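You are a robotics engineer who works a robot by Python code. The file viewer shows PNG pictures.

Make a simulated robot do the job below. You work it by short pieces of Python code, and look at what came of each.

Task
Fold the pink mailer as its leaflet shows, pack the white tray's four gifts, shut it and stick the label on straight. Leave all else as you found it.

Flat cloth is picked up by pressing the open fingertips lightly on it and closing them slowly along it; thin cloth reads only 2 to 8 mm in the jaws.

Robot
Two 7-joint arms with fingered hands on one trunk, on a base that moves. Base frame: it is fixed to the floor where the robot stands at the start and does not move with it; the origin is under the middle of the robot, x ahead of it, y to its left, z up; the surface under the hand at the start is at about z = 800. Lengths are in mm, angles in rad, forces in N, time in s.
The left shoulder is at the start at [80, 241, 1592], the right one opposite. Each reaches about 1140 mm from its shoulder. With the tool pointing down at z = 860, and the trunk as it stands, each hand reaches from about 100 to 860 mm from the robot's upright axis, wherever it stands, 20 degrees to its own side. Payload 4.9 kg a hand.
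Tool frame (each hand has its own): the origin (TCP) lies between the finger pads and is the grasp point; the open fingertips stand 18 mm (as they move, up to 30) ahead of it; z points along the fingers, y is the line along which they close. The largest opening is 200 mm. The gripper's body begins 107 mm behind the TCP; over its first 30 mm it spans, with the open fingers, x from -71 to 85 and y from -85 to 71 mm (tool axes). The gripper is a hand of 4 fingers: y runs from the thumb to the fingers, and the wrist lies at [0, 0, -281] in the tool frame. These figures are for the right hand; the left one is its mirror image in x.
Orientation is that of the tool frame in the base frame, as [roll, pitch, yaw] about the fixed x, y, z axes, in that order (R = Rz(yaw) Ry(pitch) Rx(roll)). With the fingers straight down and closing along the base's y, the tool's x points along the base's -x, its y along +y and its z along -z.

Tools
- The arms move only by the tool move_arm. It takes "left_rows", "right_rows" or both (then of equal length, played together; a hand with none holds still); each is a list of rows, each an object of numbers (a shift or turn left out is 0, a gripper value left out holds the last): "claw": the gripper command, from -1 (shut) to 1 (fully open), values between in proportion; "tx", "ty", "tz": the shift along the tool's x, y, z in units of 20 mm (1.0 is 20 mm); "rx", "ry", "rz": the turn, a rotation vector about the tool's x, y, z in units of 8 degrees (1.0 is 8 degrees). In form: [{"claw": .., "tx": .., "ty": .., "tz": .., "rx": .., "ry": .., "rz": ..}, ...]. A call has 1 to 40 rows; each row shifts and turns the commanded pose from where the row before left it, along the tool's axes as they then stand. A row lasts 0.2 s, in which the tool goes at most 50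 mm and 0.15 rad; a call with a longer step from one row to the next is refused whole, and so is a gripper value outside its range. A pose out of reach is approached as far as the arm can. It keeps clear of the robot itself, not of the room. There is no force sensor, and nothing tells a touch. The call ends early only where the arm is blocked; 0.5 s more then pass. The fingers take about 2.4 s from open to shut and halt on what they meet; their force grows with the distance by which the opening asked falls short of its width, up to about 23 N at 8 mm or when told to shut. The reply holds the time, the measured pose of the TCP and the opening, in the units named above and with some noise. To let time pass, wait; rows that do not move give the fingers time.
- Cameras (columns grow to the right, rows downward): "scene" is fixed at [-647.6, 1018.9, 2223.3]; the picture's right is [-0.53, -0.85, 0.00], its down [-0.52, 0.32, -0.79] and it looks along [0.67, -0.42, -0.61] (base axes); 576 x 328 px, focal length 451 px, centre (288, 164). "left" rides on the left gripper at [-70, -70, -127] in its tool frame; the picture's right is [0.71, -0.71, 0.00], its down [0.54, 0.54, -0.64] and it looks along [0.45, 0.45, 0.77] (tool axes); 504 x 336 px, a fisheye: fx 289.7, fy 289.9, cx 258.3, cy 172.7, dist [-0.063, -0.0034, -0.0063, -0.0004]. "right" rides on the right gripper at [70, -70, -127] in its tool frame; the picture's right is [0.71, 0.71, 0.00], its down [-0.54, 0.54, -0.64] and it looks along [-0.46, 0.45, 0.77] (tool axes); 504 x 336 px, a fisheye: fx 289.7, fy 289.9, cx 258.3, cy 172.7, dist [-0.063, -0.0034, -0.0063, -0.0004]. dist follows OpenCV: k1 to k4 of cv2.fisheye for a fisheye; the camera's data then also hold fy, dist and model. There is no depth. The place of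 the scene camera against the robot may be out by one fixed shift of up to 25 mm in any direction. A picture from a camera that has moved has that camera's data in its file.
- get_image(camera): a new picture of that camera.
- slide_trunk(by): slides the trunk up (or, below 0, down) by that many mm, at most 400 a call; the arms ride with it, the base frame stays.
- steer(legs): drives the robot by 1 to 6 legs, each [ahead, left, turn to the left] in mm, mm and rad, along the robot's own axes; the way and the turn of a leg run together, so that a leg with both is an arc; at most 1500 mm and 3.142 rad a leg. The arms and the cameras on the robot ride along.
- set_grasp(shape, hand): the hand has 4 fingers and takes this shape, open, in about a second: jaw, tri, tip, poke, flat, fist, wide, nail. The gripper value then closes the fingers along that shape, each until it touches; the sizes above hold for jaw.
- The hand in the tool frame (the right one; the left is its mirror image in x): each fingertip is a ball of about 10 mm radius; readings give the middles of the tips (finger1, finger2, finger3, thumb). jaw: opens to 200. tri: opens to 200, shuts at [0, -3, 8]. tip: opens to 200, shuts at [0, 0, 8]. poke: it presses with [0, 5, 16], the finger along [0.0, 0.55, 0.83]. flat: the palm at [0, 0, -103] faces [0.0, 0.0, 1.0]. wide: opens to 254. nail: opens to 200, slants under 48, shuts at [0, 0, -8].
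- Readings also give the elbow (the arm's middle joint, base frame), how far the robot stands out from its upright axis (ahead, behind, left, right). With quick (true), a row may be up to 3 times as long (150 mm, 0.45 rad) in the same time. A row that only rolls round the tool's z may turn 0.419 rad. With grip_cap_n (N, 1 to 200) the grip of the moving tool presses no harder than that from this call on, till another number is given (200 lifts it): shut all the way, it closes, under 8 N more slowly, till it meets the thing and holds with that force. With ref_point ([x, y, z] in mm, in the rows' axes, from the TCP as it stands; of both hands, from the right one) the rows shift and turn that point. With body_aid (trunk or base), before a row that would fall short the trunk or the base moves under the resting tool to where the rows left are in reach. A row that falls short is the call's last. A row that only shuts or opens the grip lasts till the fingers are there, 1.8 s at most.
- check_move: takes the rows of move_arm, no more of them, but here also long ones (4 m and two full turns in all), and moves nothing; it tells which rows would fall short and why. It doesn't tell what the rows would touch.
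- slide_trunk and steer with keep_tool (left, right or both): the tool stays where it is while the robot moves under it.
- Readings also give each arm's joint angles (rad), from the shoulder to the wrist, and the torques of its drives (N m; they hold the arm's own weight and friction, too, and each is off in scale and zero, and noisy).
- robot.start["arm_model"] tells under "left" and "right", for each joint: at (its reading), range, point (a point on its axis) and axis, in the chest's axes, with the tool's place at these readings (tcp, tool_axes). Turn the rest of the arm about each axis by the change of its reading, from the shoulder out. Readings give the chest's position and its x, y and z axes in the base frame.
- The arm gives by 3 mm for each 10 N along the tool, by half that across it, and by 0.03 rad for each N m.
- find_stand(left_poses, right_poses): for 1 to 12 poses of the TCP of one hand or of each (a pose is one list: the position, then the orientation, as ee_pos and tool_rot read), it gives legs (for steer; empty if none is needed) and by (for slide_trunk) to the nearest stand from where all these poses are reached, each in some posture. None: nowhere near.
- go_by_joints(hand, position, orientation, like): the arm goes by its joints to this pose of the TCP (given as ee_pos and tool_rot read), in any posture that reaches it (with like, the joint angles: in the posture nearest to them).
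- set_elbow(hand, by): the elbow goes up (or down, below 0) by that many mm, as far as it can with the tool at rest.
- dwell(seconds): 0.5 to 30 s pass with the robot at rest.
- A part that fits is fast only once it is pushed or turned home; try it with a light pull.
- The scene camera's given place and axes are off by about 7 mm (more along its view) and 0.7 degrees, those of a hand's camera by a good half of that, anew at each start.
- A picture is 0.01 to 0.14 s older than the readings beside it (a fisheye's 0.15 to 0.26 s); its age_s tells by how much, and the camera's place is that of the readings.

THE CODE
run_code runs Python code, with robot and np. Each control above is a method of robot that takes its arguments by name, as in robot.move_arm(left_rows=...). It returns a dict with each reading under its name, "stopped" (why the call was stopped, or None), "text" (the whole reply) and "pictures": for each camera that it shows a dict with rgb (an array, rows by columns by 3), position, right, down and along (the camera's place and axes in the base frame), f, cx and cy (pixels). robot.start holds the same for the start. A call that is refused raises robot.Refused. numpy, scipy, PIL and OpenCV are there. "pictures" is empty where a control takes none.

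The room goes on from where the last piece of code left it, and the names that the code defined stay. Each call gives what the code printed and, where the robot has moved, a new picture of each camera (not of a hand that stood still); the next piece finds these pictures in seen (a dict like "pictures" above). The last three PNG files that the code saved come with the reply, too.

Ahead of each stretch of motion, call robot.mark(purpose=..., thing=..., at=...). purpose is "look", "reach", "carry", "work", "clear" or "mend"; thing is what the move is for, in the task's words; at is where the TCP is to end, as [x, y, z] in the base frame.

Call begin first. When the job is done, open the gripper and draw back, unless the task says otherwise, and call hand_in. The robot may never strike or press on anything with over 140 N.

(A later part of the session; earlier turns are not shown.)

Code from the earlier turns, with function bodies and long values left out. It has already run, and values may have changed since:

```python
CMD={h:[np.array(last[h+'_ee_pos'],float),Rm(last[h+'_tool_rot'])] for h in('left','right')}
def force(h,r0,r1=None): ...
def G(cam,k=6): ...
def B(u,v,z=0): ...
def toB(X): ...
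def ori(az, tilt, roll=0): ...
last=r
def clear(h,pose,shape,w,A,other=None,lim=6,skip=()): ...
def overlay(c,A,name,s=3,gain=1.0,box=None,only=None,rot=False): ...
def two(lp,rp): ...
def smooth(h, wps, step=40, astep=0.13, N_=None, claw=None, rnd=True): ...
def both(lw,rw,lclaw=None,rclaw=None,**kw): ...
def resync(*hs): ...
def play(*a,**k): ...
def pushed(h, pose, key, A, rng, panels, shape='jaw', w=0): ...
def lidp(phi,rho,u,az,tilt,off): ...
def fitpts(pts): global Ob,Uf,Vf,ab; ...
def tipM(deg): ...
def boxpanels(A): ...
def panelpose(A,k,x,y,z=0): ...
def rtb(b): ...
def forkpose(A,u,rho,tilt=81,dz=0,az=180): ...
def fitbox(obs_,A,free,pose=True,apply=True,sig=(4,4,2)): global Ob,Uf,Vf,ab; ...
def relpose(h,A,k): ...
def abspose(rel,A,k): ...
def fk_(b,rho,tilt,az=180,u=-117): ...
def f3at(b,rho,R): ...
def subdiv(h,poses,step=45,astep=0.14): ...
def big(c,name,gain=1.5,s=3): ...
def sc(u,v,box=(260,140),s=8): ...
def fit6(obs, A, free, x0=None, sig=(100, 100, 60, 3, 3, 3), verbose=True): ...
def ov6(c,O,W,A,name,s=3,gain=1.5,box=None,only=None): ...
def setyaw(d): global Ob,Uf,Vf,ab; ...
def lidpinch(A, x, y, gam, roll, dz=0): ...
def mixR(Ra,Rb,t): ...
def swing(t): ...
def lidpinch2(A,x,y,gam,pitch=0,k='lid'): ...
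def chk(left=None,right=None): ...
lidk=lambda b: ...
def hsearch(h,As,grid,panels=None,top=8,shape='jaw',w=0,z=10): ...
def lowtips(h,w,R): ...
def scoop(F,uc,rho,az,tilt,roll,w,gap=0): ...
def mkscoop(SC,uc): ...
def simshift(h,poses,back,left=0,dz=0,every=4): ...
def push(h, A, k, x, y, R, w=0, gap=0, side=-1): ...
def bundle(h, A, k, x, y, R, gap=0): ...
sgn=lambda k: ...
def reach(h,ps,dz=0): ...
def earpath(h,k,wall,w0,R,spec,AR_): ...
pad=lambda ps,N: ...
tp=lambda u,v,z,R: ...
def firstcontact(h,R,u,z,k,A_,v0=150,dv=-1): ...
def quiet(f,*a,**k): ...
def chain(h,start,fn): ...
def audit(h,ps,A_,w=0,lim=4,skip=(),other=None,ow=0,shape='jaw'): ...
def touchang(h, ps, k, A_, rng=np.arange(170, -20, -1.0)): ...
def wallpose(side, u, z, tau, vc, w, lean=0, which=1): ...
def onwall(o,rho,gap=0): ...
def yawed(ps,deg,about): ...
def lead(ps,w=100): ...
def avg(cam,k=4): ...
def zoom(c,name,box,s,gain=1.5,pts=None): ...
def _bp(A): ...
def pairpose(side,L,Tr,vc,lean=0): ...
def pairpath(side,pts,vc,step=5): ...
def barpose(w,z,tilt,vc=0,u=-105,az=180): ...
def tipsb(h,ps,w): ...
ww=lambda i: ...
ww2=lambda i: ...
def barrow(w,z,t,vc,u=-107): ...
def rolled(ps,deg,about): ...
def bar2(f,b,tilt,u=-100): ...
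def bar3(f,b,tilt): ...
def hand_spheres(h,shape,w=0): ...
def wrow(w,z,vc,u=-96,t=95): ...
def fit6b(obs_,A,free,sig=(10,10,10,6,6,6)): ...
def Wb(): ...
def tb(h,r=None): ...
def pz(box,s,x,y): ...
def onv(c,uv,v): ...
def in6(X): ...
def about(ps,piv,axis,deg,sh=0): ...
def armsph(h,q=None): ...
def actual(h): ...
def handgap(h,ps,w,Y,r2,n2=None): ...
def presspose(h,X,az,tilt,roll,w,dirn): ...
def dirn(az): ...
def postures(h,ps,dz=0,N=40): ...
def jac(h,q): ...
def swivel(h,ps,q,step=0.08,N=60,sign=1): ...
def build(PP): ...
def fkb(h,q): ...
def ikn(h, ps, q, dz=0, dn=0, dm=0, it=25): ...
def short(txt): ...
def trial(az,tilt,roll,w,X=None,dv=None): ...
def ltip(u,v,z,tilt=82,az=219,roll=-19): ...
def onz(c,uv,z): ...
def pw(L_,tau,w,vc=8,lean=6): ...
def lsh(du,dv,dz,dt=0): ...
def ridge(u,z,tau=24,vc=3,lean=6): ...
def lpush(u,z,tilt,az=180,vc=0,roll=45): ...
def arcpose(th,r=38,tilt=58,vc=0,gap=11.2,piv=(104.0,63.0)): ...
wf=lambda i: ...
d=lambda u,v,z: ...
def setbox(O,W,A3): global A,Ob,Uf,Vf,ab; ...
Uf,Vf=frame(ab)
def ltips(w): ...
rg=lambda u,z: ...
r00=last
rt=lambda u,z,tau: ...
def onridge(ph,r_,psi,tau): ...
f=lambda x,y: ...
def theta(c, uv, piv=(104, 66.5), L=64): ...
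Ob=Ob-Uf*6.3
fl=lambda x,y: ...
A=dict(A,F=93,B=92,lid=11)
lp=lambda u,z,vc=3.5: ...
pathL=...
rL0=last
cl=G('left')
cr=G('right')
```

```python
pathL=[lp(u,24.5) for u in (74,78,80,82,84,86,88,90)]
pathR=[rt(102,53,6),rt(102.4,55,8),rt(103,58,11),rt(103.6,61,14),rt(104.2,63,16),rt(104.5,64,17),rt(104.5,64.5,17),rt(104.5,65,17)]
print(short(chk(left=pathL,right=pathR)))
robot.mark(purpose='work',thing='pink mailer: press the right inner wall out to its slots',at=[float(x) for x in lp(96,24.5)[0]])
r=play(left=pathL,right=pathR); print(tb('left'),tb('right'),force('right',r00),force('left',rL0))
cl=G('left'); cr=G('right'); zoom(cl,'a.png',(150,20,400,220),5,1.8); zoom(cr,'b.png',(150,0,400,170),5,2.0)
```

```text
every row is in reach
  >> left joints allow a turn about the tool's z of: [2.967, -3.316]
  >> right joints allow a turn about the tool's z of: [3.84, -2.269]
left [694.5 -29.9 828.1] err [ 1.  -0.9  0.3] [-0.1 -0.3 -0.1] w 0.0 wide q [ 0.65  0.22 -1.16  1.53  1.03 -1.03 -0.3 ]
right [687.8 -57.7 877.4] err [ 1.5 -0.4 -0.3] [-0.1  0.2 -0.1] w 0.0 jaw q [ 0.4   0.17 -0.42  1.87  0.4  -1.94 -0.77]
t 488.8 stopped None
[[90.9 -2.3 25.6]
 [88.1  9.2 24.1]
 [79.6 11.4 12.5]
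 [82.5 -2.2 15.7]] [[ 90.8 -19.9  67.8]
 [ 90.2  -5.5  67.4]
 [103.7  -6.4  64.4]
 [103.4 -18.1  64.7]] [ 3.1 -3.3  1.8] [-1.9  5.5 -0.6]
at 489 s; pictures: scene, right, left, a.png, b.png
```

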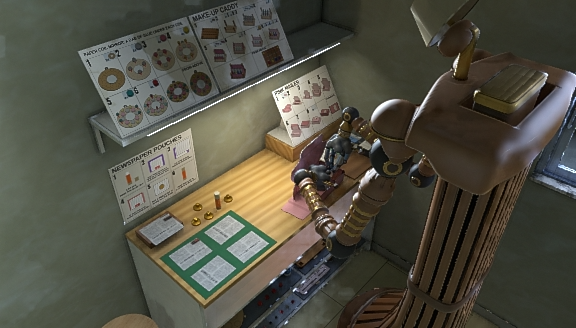

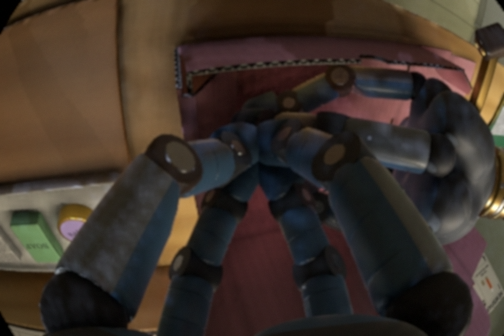

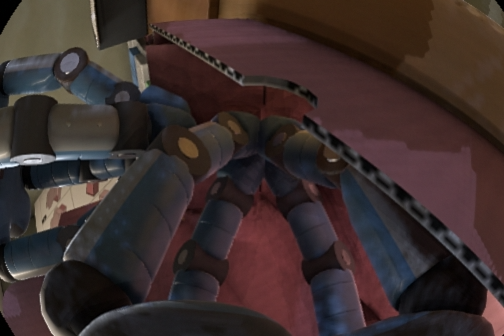

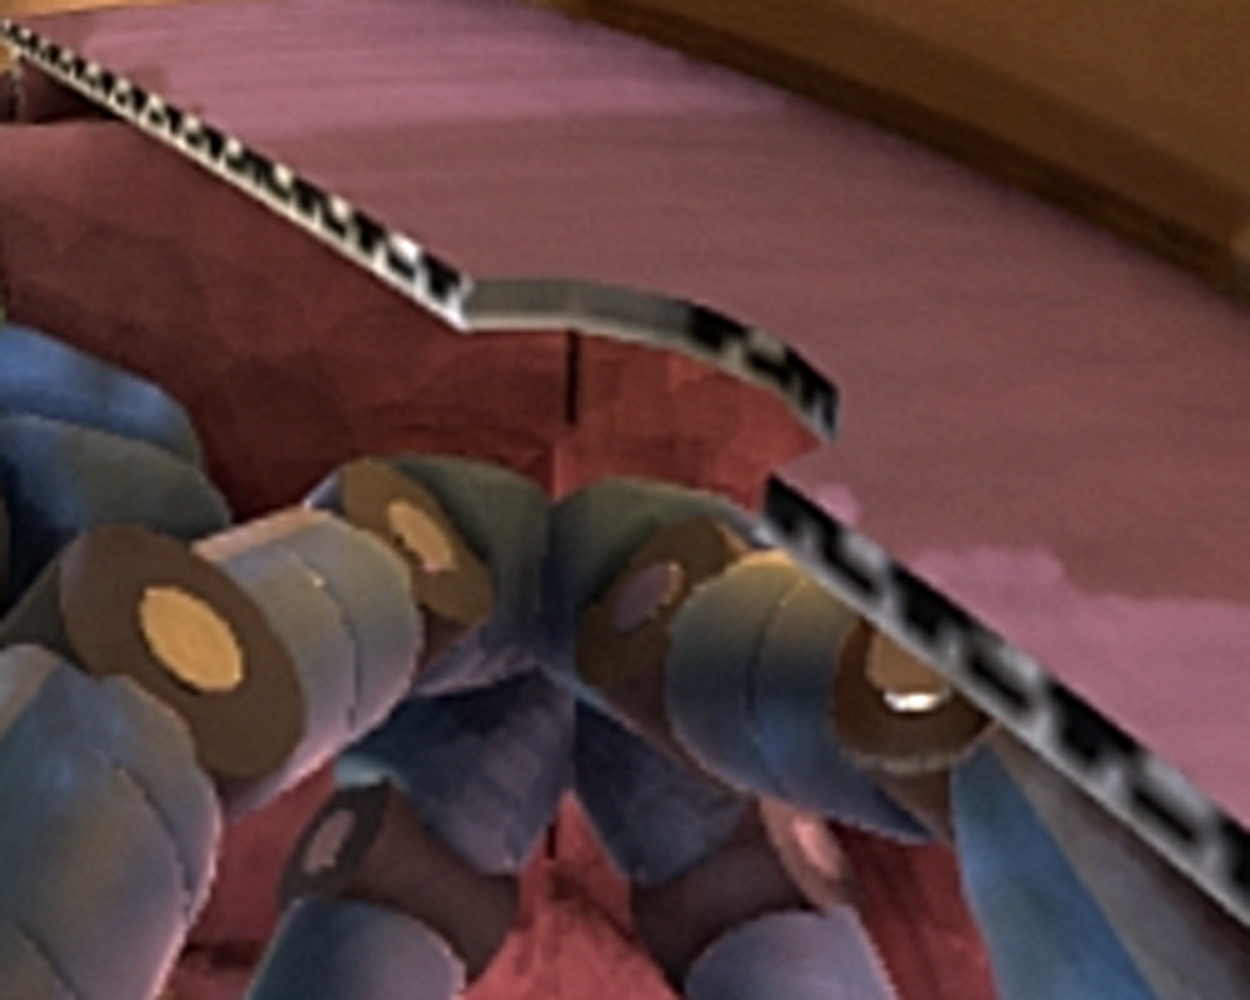

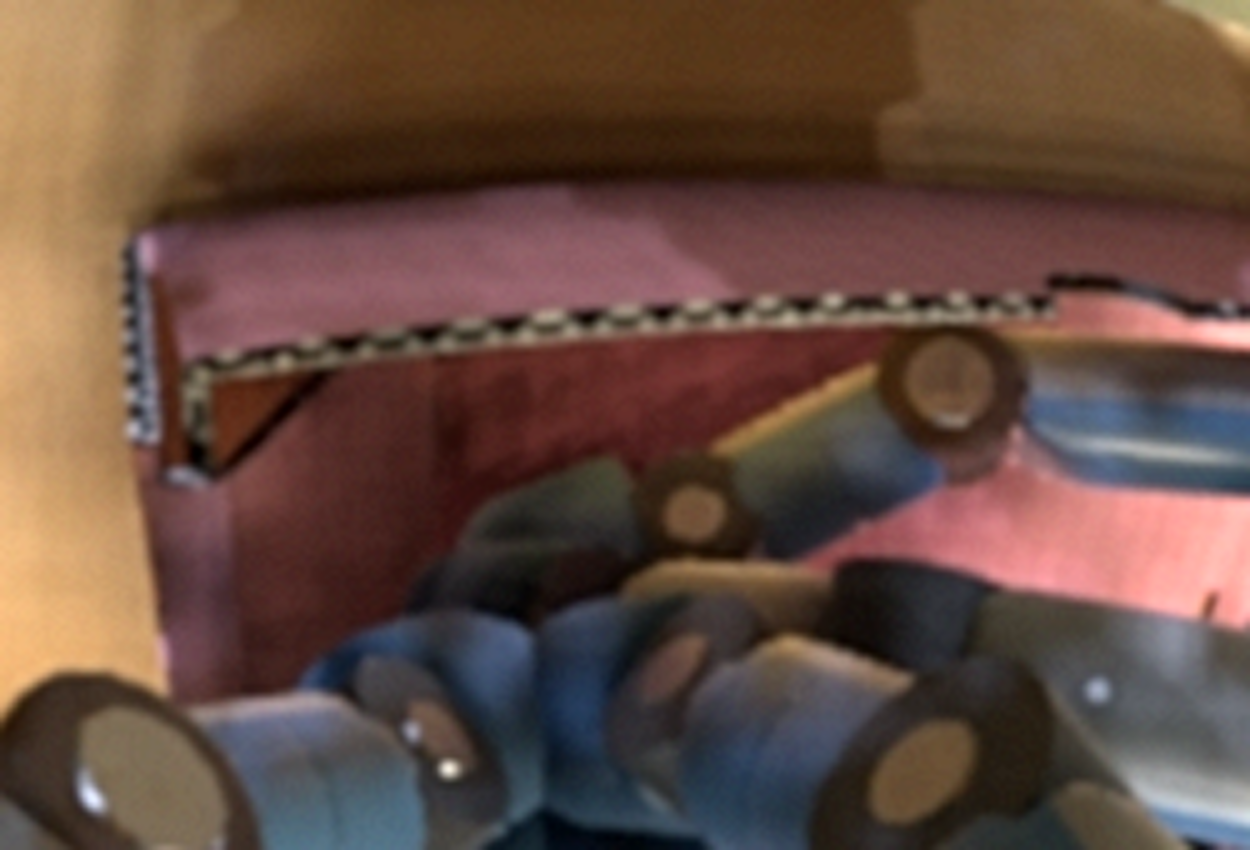

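```python
t3=lambda x,y,x0,y0,s:((x0+(x+.5)/s)*3-.5,(y0+(y+.5)/s)*3-.5)
fr=lambda x,y:t3(x,y,150,0,5); fl_=lambda x,y:t3(x,y,150,20,5)
obs_=[(cr,('base',109.5,-67.5),fr(133,236)),(cr,('F',-106,63.5),fr(196,368)),(cr,('oR',68,62.5),fr(146,442)),(cr,('iR',64,0),fr(208,478)),(cr,('F',-15,63.5),fr(1052,303)),
(cl,('F',-15,63.5),fl_(463,305)),(cl,('F',15,63.5),fl_(772,500))]
Ob=Ob+Uf*20
O,W,A3=fit6b(obs_,dict(A,oR=90,sR=65,iR=90),['F','oR'],sig=(10,6,1,.5,.5,2))
ov6(cr,O,W,A3,'b.png',s=3,gain=1.8,only=['F','base','oR','iR','sR','eFR','B','dR'])
ov6(cl,O,W,A3,'a.png',s=3,gain=1.8,only=['F','base','oR','iR','sR','eFR','B','dR'])
```

```text
d [ 1.4  3.2 -1.6  0.5  0.1  1.2] {'F': 83.9, 'oR': 86.5} rms 1.33 [0.7, 0.0, 0.6, 0.2, -1.2, -0.2, 1.1, 0.2, -0.9, -1.6, -3.4, -0.9, 1.0, 2.1]
at 489 s; pictures: b.png, a.png
```

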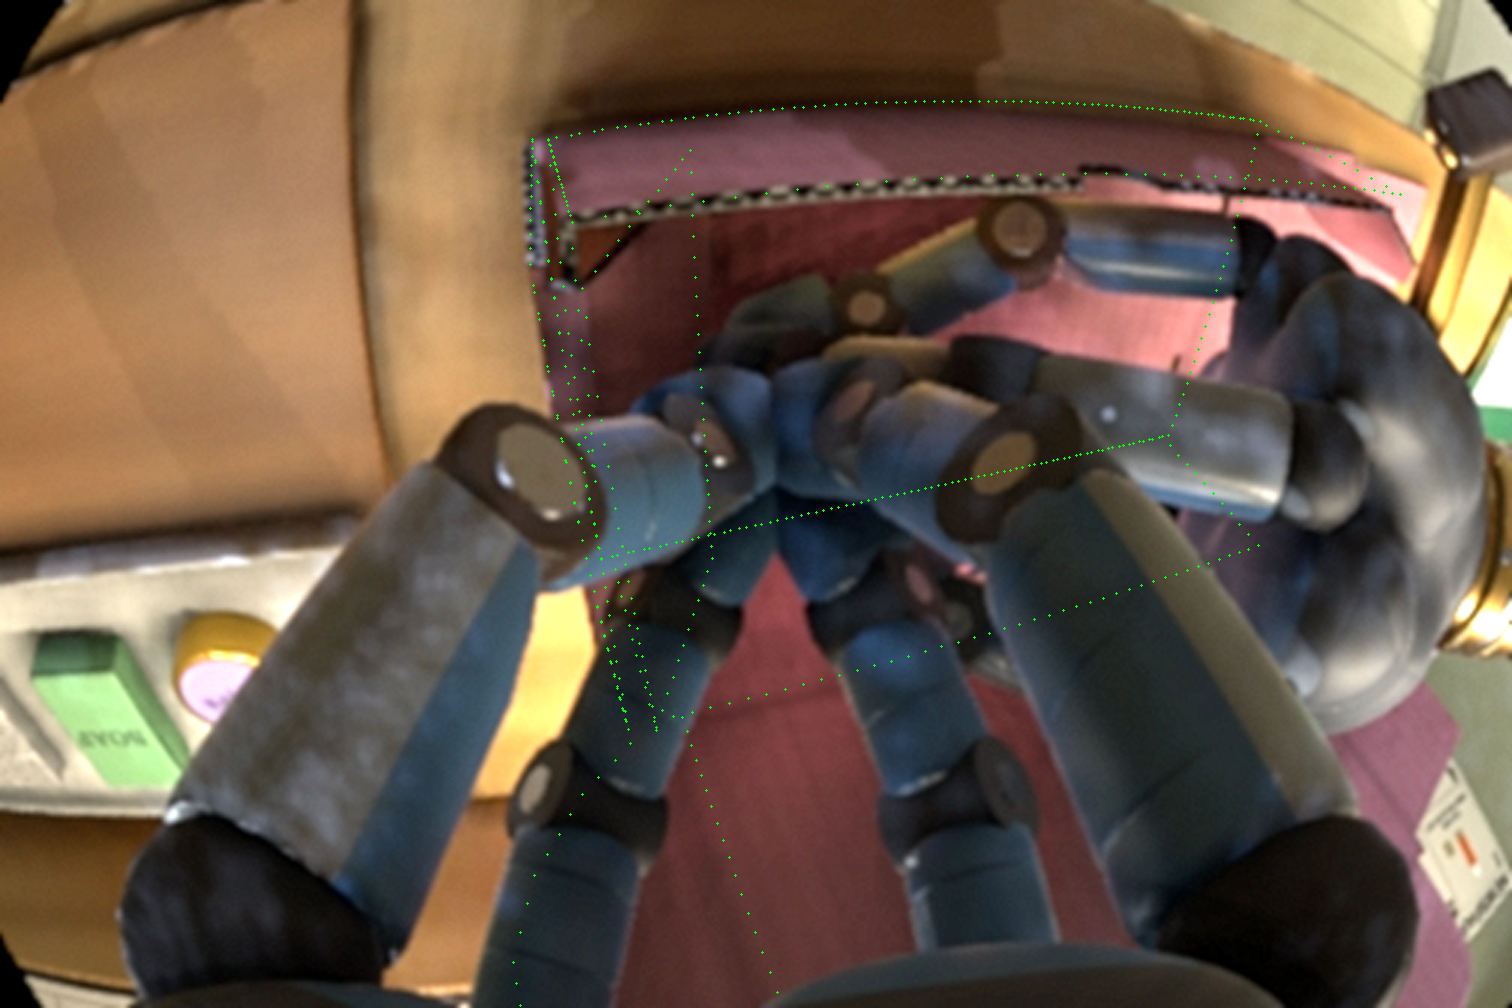

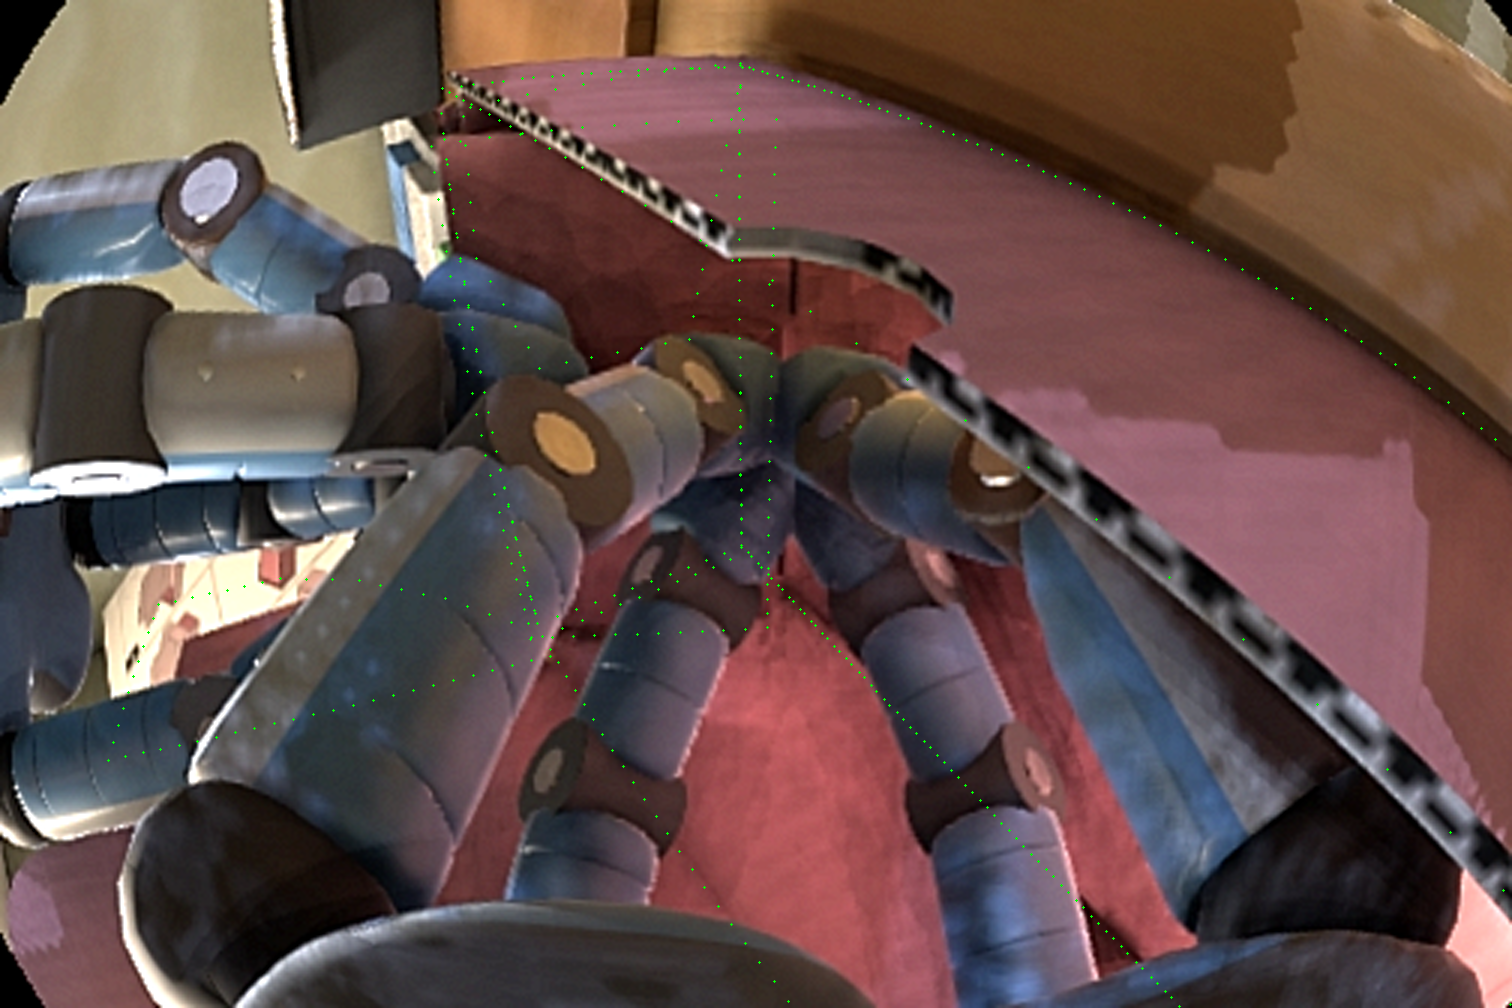

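```python
setbox(O,W,dict(A3,sR=66,iR=86)); print(tb('left'),tb('right'))
VC=-14
pathR=smooth('right',[rt(90,84,20),rt(112,91,28),rt(126,80,35)],step=14,astep=0.08)+[rt(123.5,72,35),rt(121,68.5,35),rt(118.5,66,35)]
Yl=actual('left')
for q in pathR: print(toB(q[0]).round(),clear('right',q,'jaw',0,A,lim=4)[:3],handgap('right',q,0,*Yl))
print(short(chk(right=pathR+[rt(116,55,12)])))
```

```text
box [ 654.9 -152.4  803. ] 24.5
[[69.4 -7.  25.6]
 [66.9  4.5 24.1]
 [58.4  6.9 12.5]
 [61.  -6.7 15.7]] [[ 68.9 -24.7  67.8]
 [ 68.6 -10.3  67.4]
 [ 82.1 -11.4  64.4]
 [ 81.6 -23.1  64.7]]
[ 82. -17.  89.] [('tuck', 'palm', -1)] (11, 'f1tip', 'f1m')
[ 90. -14.  96.] [('tuck', 'palm', 2)] (21, 'f1tip', 'f1m')
[104. -15. 101.] [] (36, 'f1tip', 'f1m')
[116. -15. 100.] [] (44, 'f1tip', 'f1m')
[125. -15.  91.] [] (46, 'f1tip', 'f1m')
[122. -15.  83.] [('sR', 'thtip', -2), ('oR', 'thtip', -1), ('sR', 'f1tip', -1)] (40, 'f1tip', 'f1m')
[120. -15.  79.] [('oR', 'thtip', -6), ('oR', 'f3tip', -5), ('sR', 'thtip', -5)] (36, 'f1tip', 'f1m')
[117. -15.  77.] [('oR', 'thtip', -9), ('oR', 'f3tip', -8), ('sR', 'thtip', -8)] (33, 'f1tip', 'f1m')
every row is in reach
at 489 s; pictures: scene
```

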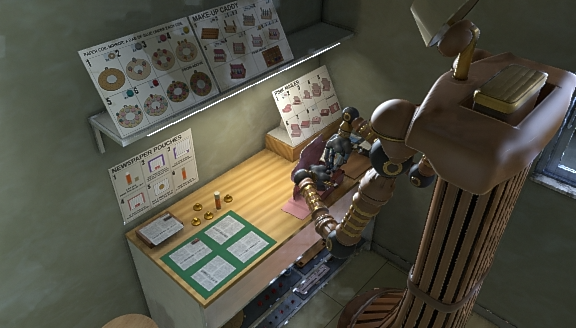

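```python
robot.mark(purpose='mend',thing='pink mailer: back up the right wall top',at=[float(x) for x in pathR[-1][0]])
r=play(right=pathR[:5]); print(tb('left'),tb('right'),force('left',rL0))
cl=G('left'); cr=G('right'); overlay(cr,A,'b.png',s=5,gain=1.9,box=(150,0,400,170),only=['F','oR','sR','iR']); zoom(cl,'a.png',(110,0,360,200),5,1.8)
```

```text
>> right joints allow a turn about the tool's z of: [3.84, -2.094]
left [694.  -29.9 826.9] err [ 0.5 -0.9 -0.9] [ 0.1  0.2 -0.2] w 0.0 wide q [ 0.65  0.23 -1.16  1.54  1.02 -1.03 -0.28]
right [709.7 -98.6 890.7] err [-0.2 -1.  -2.9] [ 0.2 -0.2  0.3] w 0.0 jaw q [ 0.49  0.25 -0.29  1.7   0.75 -1.98 -0.92]
t 490.4 stopped None
[[69.2 -7.5 24.4]
 [66.7  4.  22.8]
 [58.1  6.3 11.3]
 [60.  -6.6 14.7]] [[114.2 -22.3  83.6]
 [112.8  -7.9  84.6]
 [124.7  -8.2  77.4]
 [125.  -19.9  77.7]] [0.6 1.5 0.5]
at 490 s; pictures: scene, right, b.png, a.png
```

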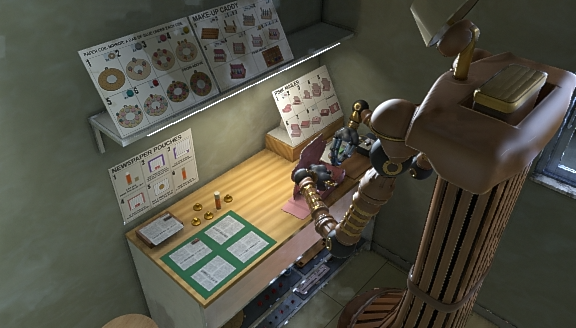

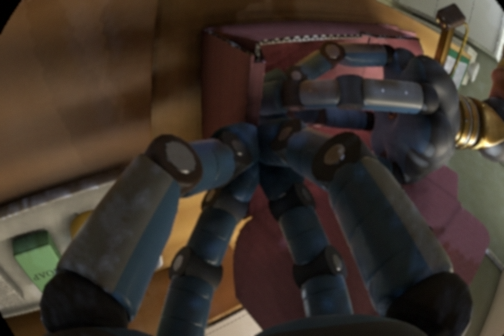

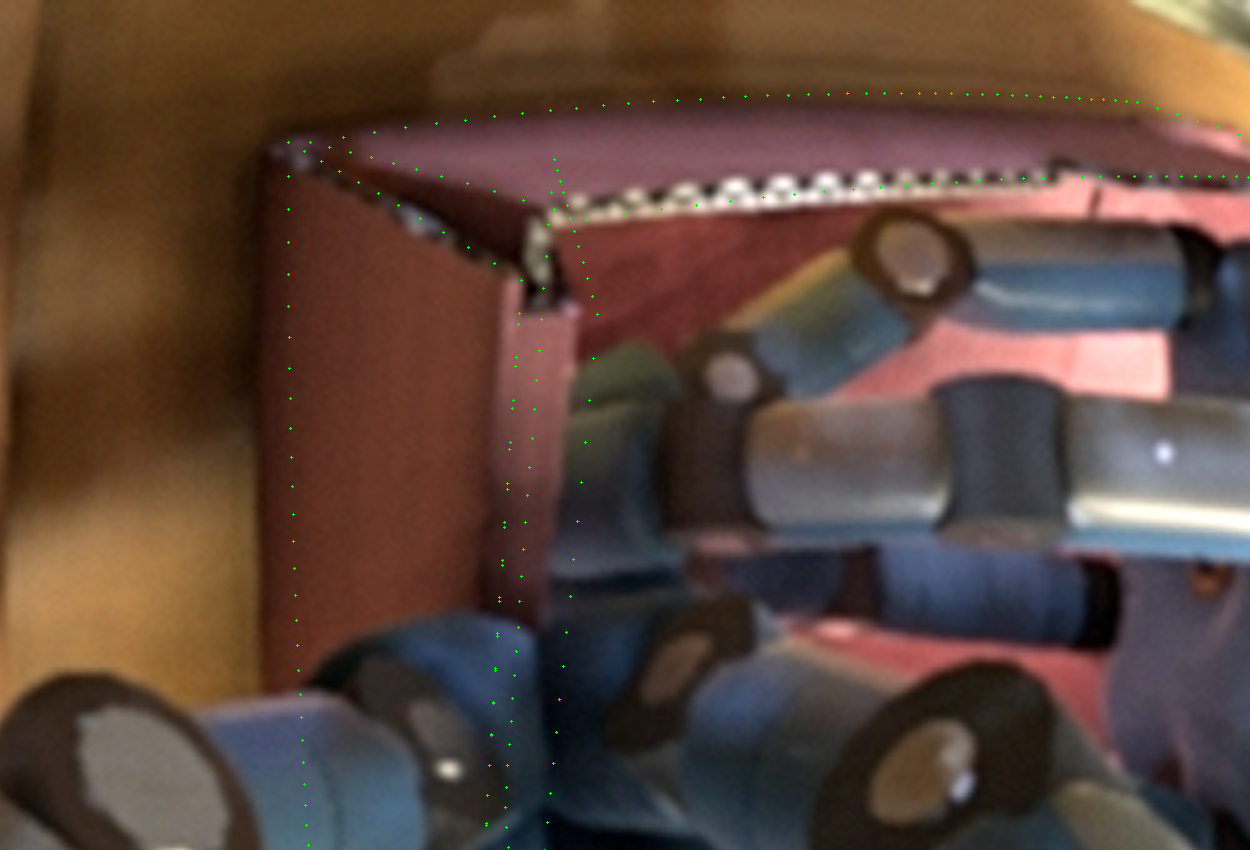

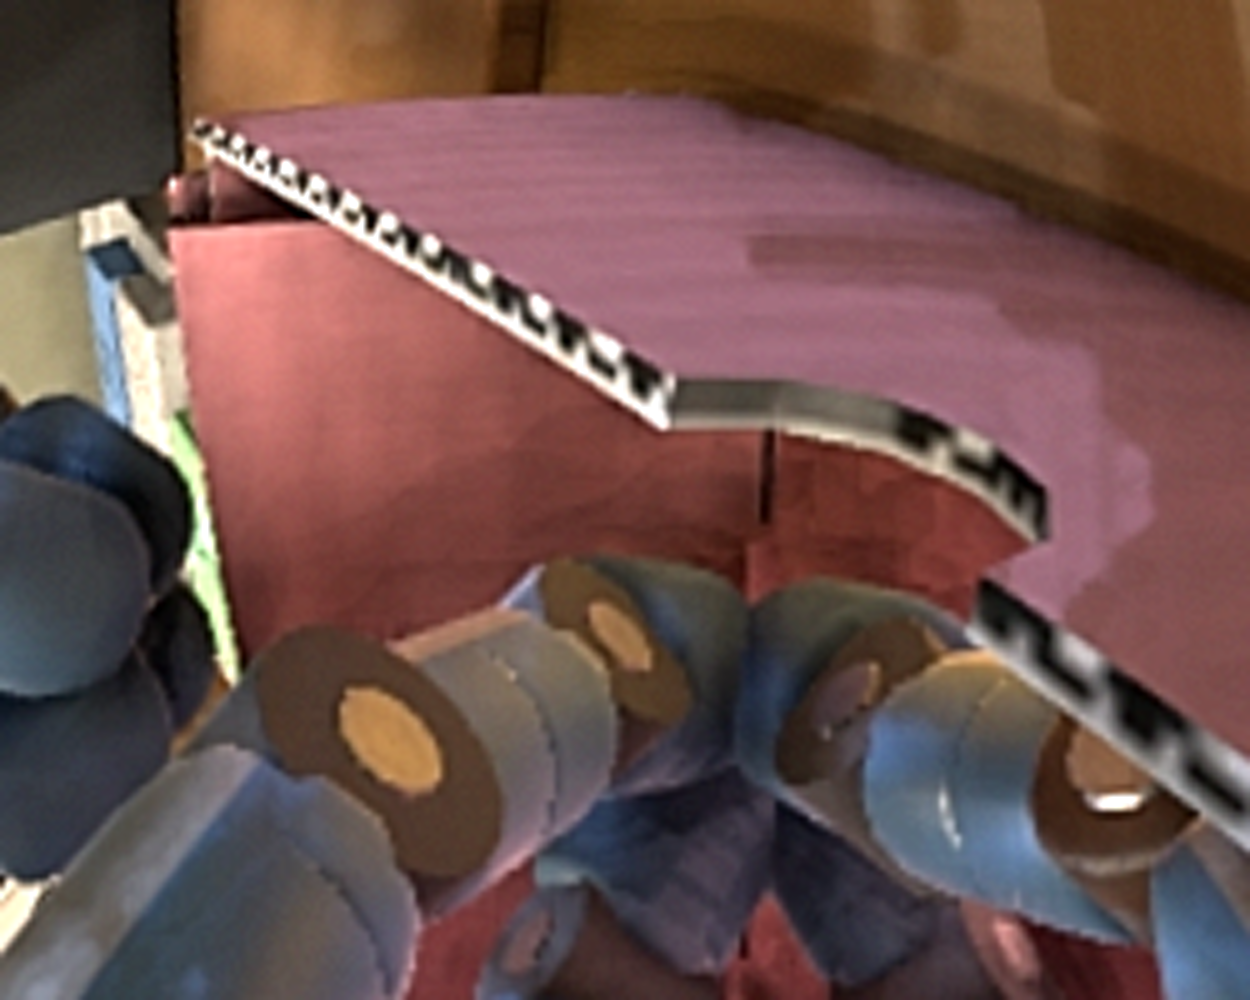

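```python
pathR=[rt(123.5,74,35),rt(121.5,70.5,35),rt(119.8,68,35),rt(118.3,66.5,35)]
rR0=last
r=play(right=pathR); print(tb('left'),tb('right'),force('left',rL0),force('right',rR0))
cl=G('left'); cr=G('right'); overlay(cr,A,'b.png',s=5,gain=1.9,box=(150,0,400,170),only=['F','oR','sR','iR']); zoom(cl,'a.png',(110,0,360,200),5,1.8)
```

```text
>> right joints allow a turn about the tool's z of: [4.014, -2.094]
left [693.  -31.9 827.3] err [-0.5 -2.9 -0.5] [ 0.1  0.2 -0.2] w 0.0 wide q [ 0.65  0.23 -1.16  1.53  1.02 -1.03 -0.28]
right [707.8 -95.1 883.2] err [ 1.1 -4.5  3.1] [ 0.3 -0.3  0.1] w 0.0 jaw q [ 0.48  0.24 -0.29  1.69  0.74 -1.96 -0.92]
t 491.4 stopped None
[[70.6 -9.2 24.8]
 [68.1  2.3 23.2]
 [59.5  4.6 11.7]
 [61.4 -8.4 15.1]] [[110.2 -22.5  76.1]
 [108.8  -8.2  77.1]
 [120.8  -8.5  70. ]
 [120.9 -19.9  70.6]] [0.2 2.4 0.3] [-0.8 -6.9 15.2]
at 491 s; pictures: scene, right, b.png, a.png
```

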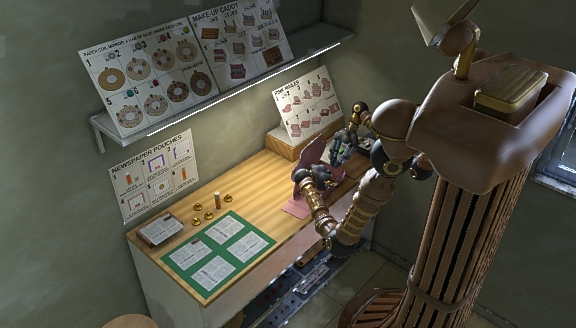

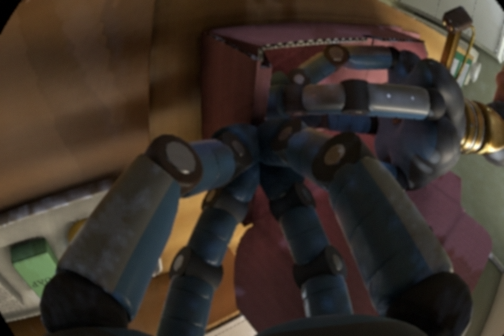

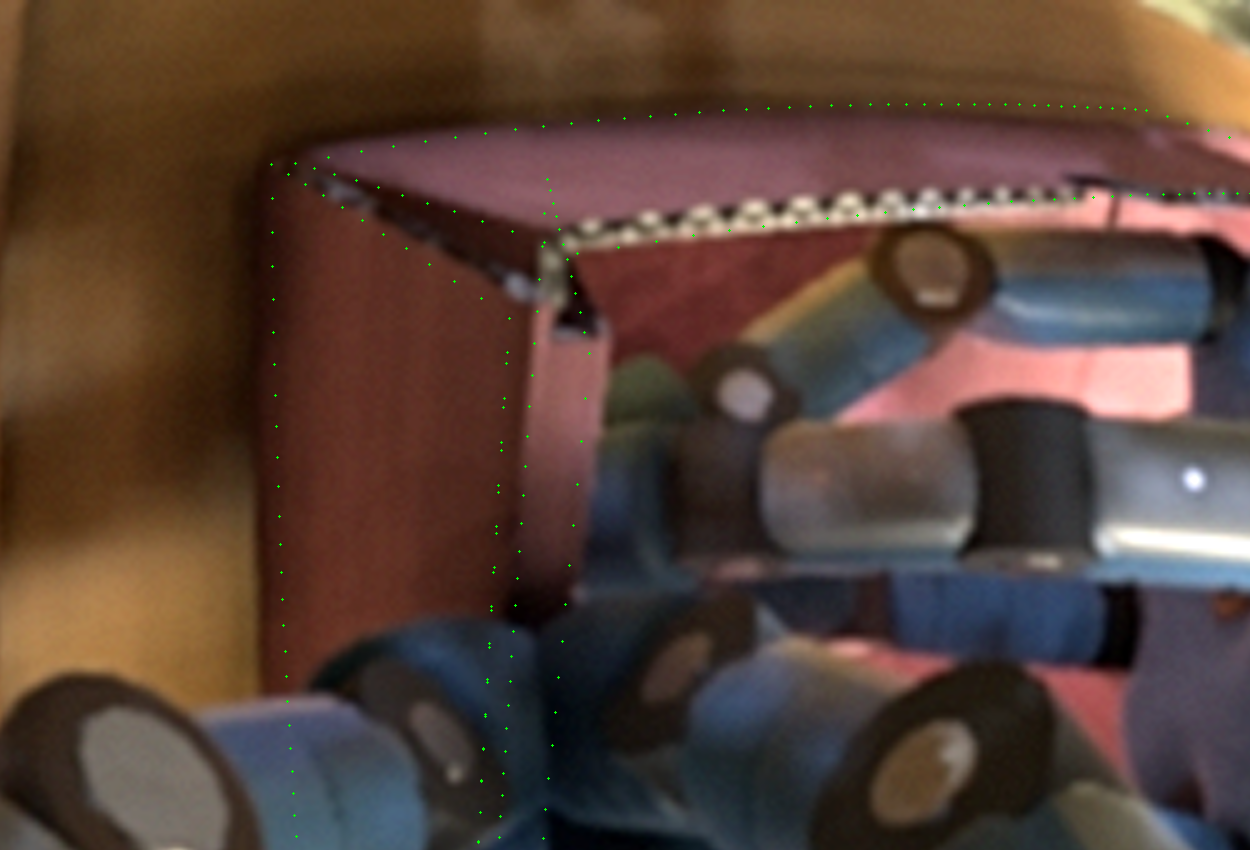

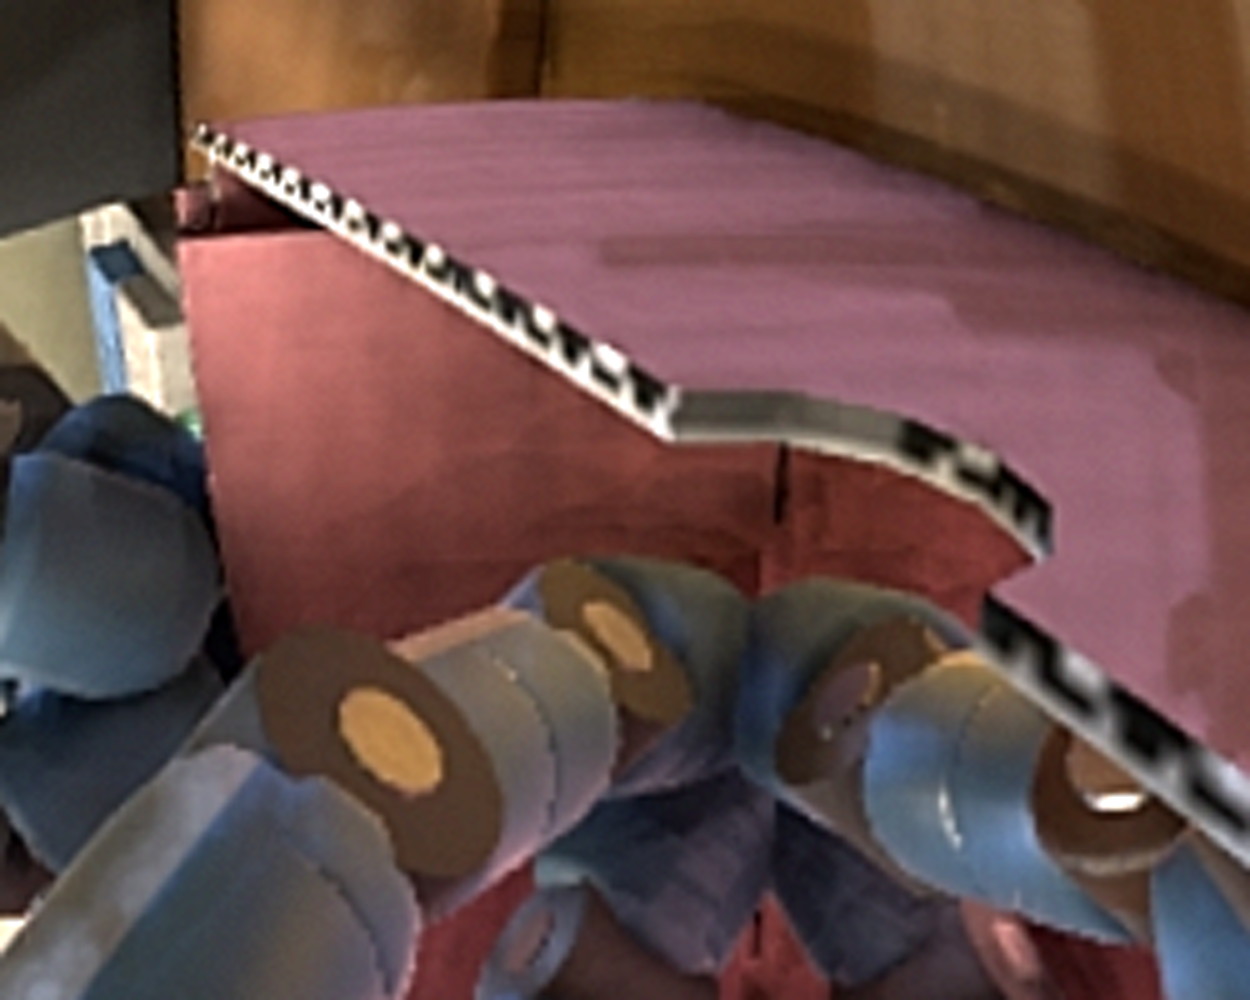

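```python
pathL=[lp(u,z,1.5) for u,z in ((72,28),(76,30),(80,31),(83,31),(86,30),(88,29),(90,28),(92,27),(93.5,26))]
print(toB(CMD['left'][0]),toB(pathL[0][0]),short(chk(left=pathL)))
robot.mark(purpose='work',thing='pink mailer: press the right inner wall out to its slots',at=[float(x) for x in pathL[-1][0]])
r=play(left=pathL); print(tb('left'),tb('right'),force('left',rL0),force('right',rR0))
cl=G('left'); cr=G('right'); overlay(cr,A,'b.png',s=5,gain=1.9,box=(150,0,400,170),only=['F','oR','sR']); zoom(cl,'a.png',(110,0,360,200),5,1.8)
```

```text
[55.5551634  -1.62291295 24.78894104] [58.94441254  0.81578565 28.28894104] every row is in reach
  >> left joints allow a turn about the tool's z of: [6.283, -3.316]
left [705.5 -48.3 831.2] err [-0.6  2.3  1.9] [ 0.   0.  -0.2] w 0.0 wide q [ 0.58  0.26 -1.15  1.52  1.01 -0.97 -0.22]
right [708.3 -95.1 883.3] err [ 1.6 -4.5  3.2] [ 0.1 -0.4  0.1] w 0.0 jaw q [ 0.48  0.24 -0.29  1.69  0.74 -1.96 -0.92]
t 493.6 stopped None
[[90.7 -4.4 28.7]
 [88.1  7.1 27.1]
 [79.5  9.3 15.6]
 [82.9 -4.6 18.2]] [[110.5 -22.   76.2]
 [109.1  -7.7  77.2]
 [121.1  -8.   70. ]
 [122.5 -19.6  69.6]] [-12.1  12.5   6.5] [ 1.7 -9.2 12.1]
at 494 s; pictures: scene, left, b.png, a.png
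```

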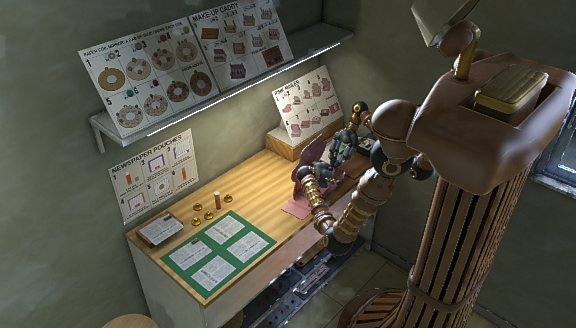

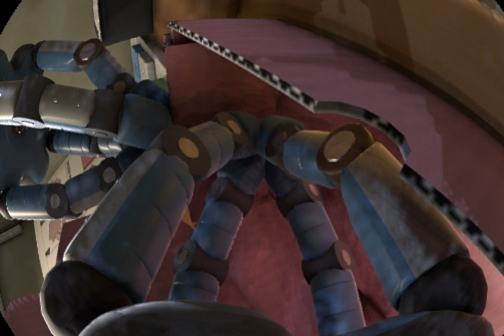

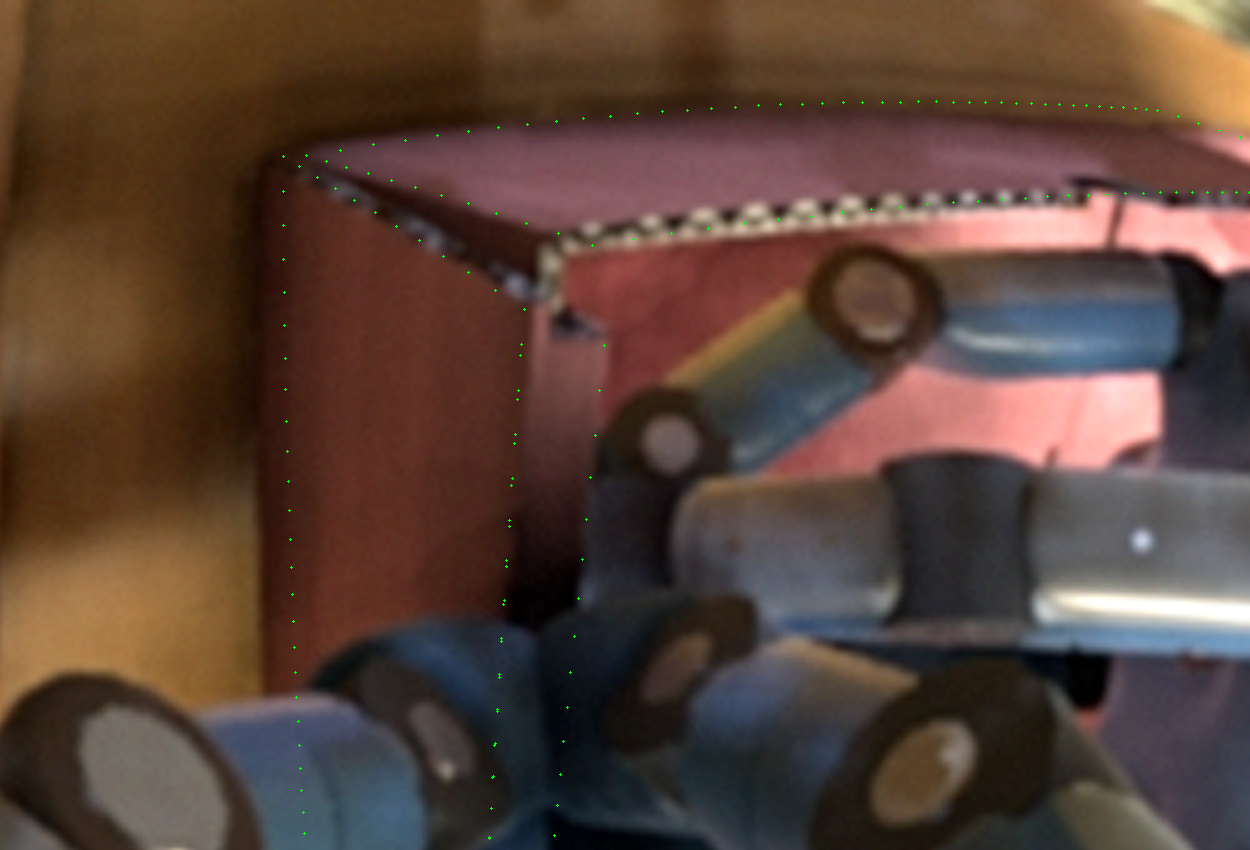

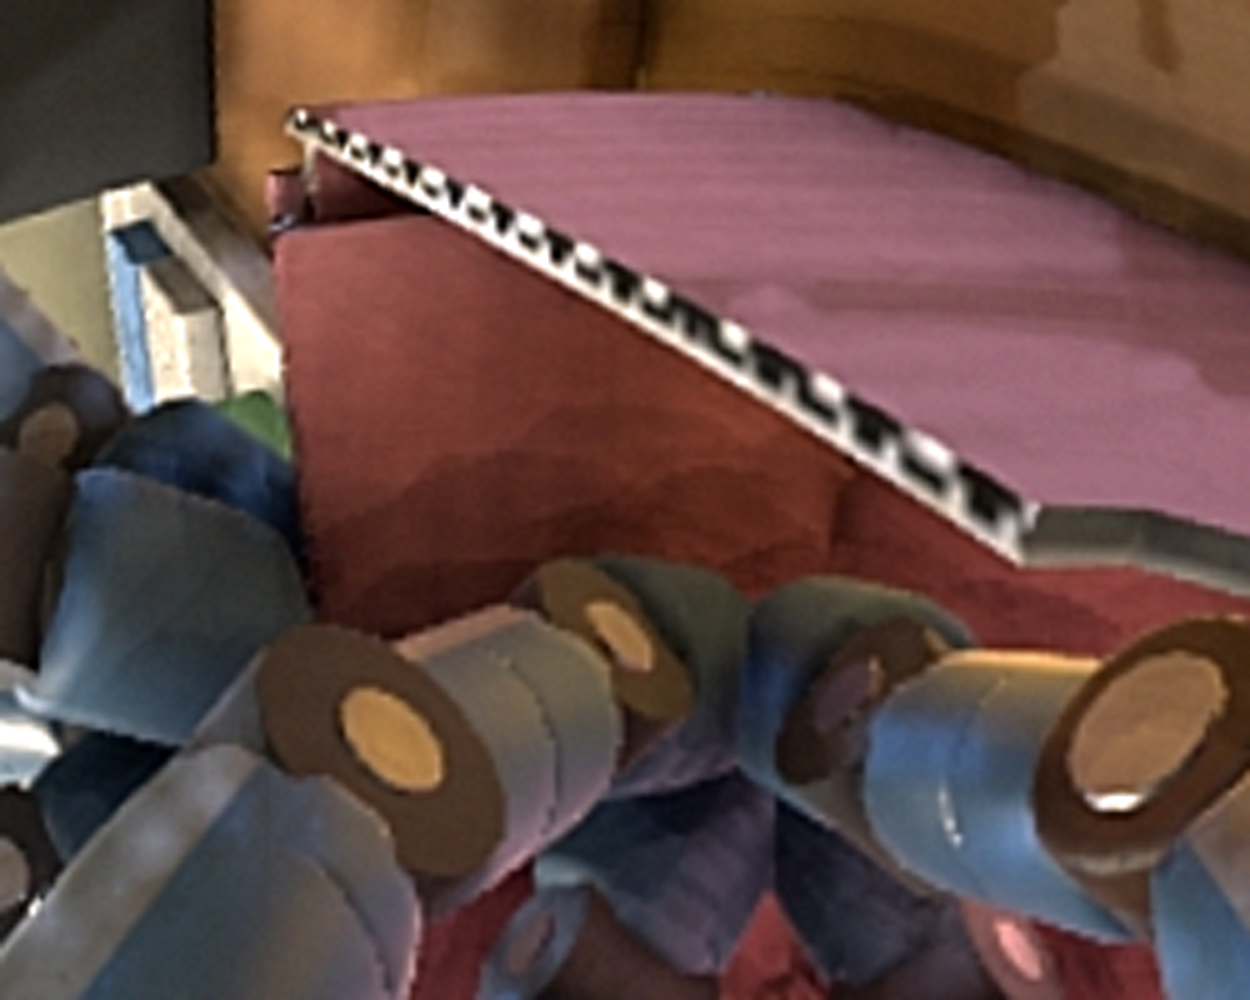

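```python
fa=lambda x,y:(110+(x+.5)/5-.5,(y+.5)/5-.5)
zoom(cl,'a.png',(230,70,330,210),8,3.0)
for xy in [(845,470),(832,510),(831,550)]: print(onz(cl,fa(*xy),0).round(1),onz(cl,fa(*xy),2).round(1))
print('base corner F', onz(cl,fa(835,100),-2).round(1), 'F top corner',onz(cl,fa(293,120),62.3).round(1),'ridge',onz(cl,fa(277,240),64).round(1),onv(cl,fa(277,240),-64).round(1))
print(toB(cl['position']))
```

```text
[ 98.7 -23.5   0. ] [ 96.2 -25.    2. ]
[100.6 -17.    0. ] [ 98.2 -18.7   2. ]
[100.3 -11.4   0. ] [ 97.8 -13.2   2. ]
base corner F [107.4 -68.5  -2. ] F top corner [102.5 -75.9  62.3] ridge [105.3 -63.6  64. ] [103.8 -64.   64.4]
[ -23.27048511 -101.61224232   99.8       ]
at 494 s; pictures: a.png
```

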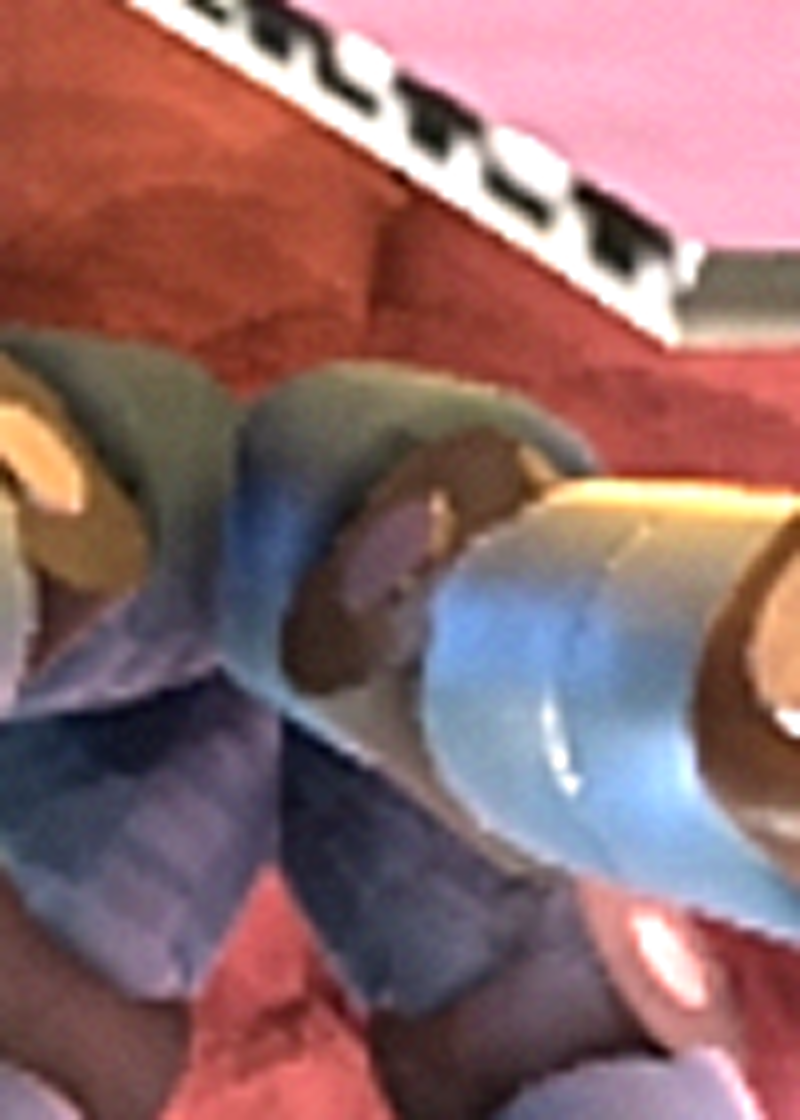

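```python
cl0=cl
pathL=[lp(u,z,1.5) for u,z in ((94.5,25.6),(95.5,25.2),(96.5,24.8),(97.3,24.5))]
r=play(left=pathL); print(tb('left'),tb('right'),force('left',rL0),force('right',rR0))
cl=G('left'); cr=G('right'); zoom(cr,'b.png',(150,0,400,170),5,1.9); zoom(cl,'a.png',(110,0,360,200),5,2.2); zoom(cl,'c.png',(230,70,330,210),8,3.0)
```

```text
>> left joints allow a turn about the tool's z of: [6.283, -3.316]
left [706.3 -49.4 830.9] err [-1.3  4.7  3.1] [-0.2 -0.   0. ] w 0.0 wide q [ 0.57  0.26 -1.15  1.51  1.01 -0.96 -0.22]
right [710.9 -95.7 883.6] err [ 4.2 -5.1  3.5] [-0.2 -0.6 -0.1] w 0.0 jaw q [ 0.49  0.24 -0.29  1.69  0.73 -1.96 -0.92]
t 494.7 stopped None
[[91.8 -3.6 28.4]
 [88.6  8.9 26.3]
 [80.8  9.5 15.3]
 [84.2 -4.3 17.9]] [[112.1 -19.9  76.4]
 [110.7  -5.5  77.4]
 [122.8  -5.9  70.4]
 [124.2 -17.5  69.9]] [-12.1  17.3   8.1] [  7.  -11.7  10.9]
at 495 s; pictures: scene, b.png, a.png, c.png
```

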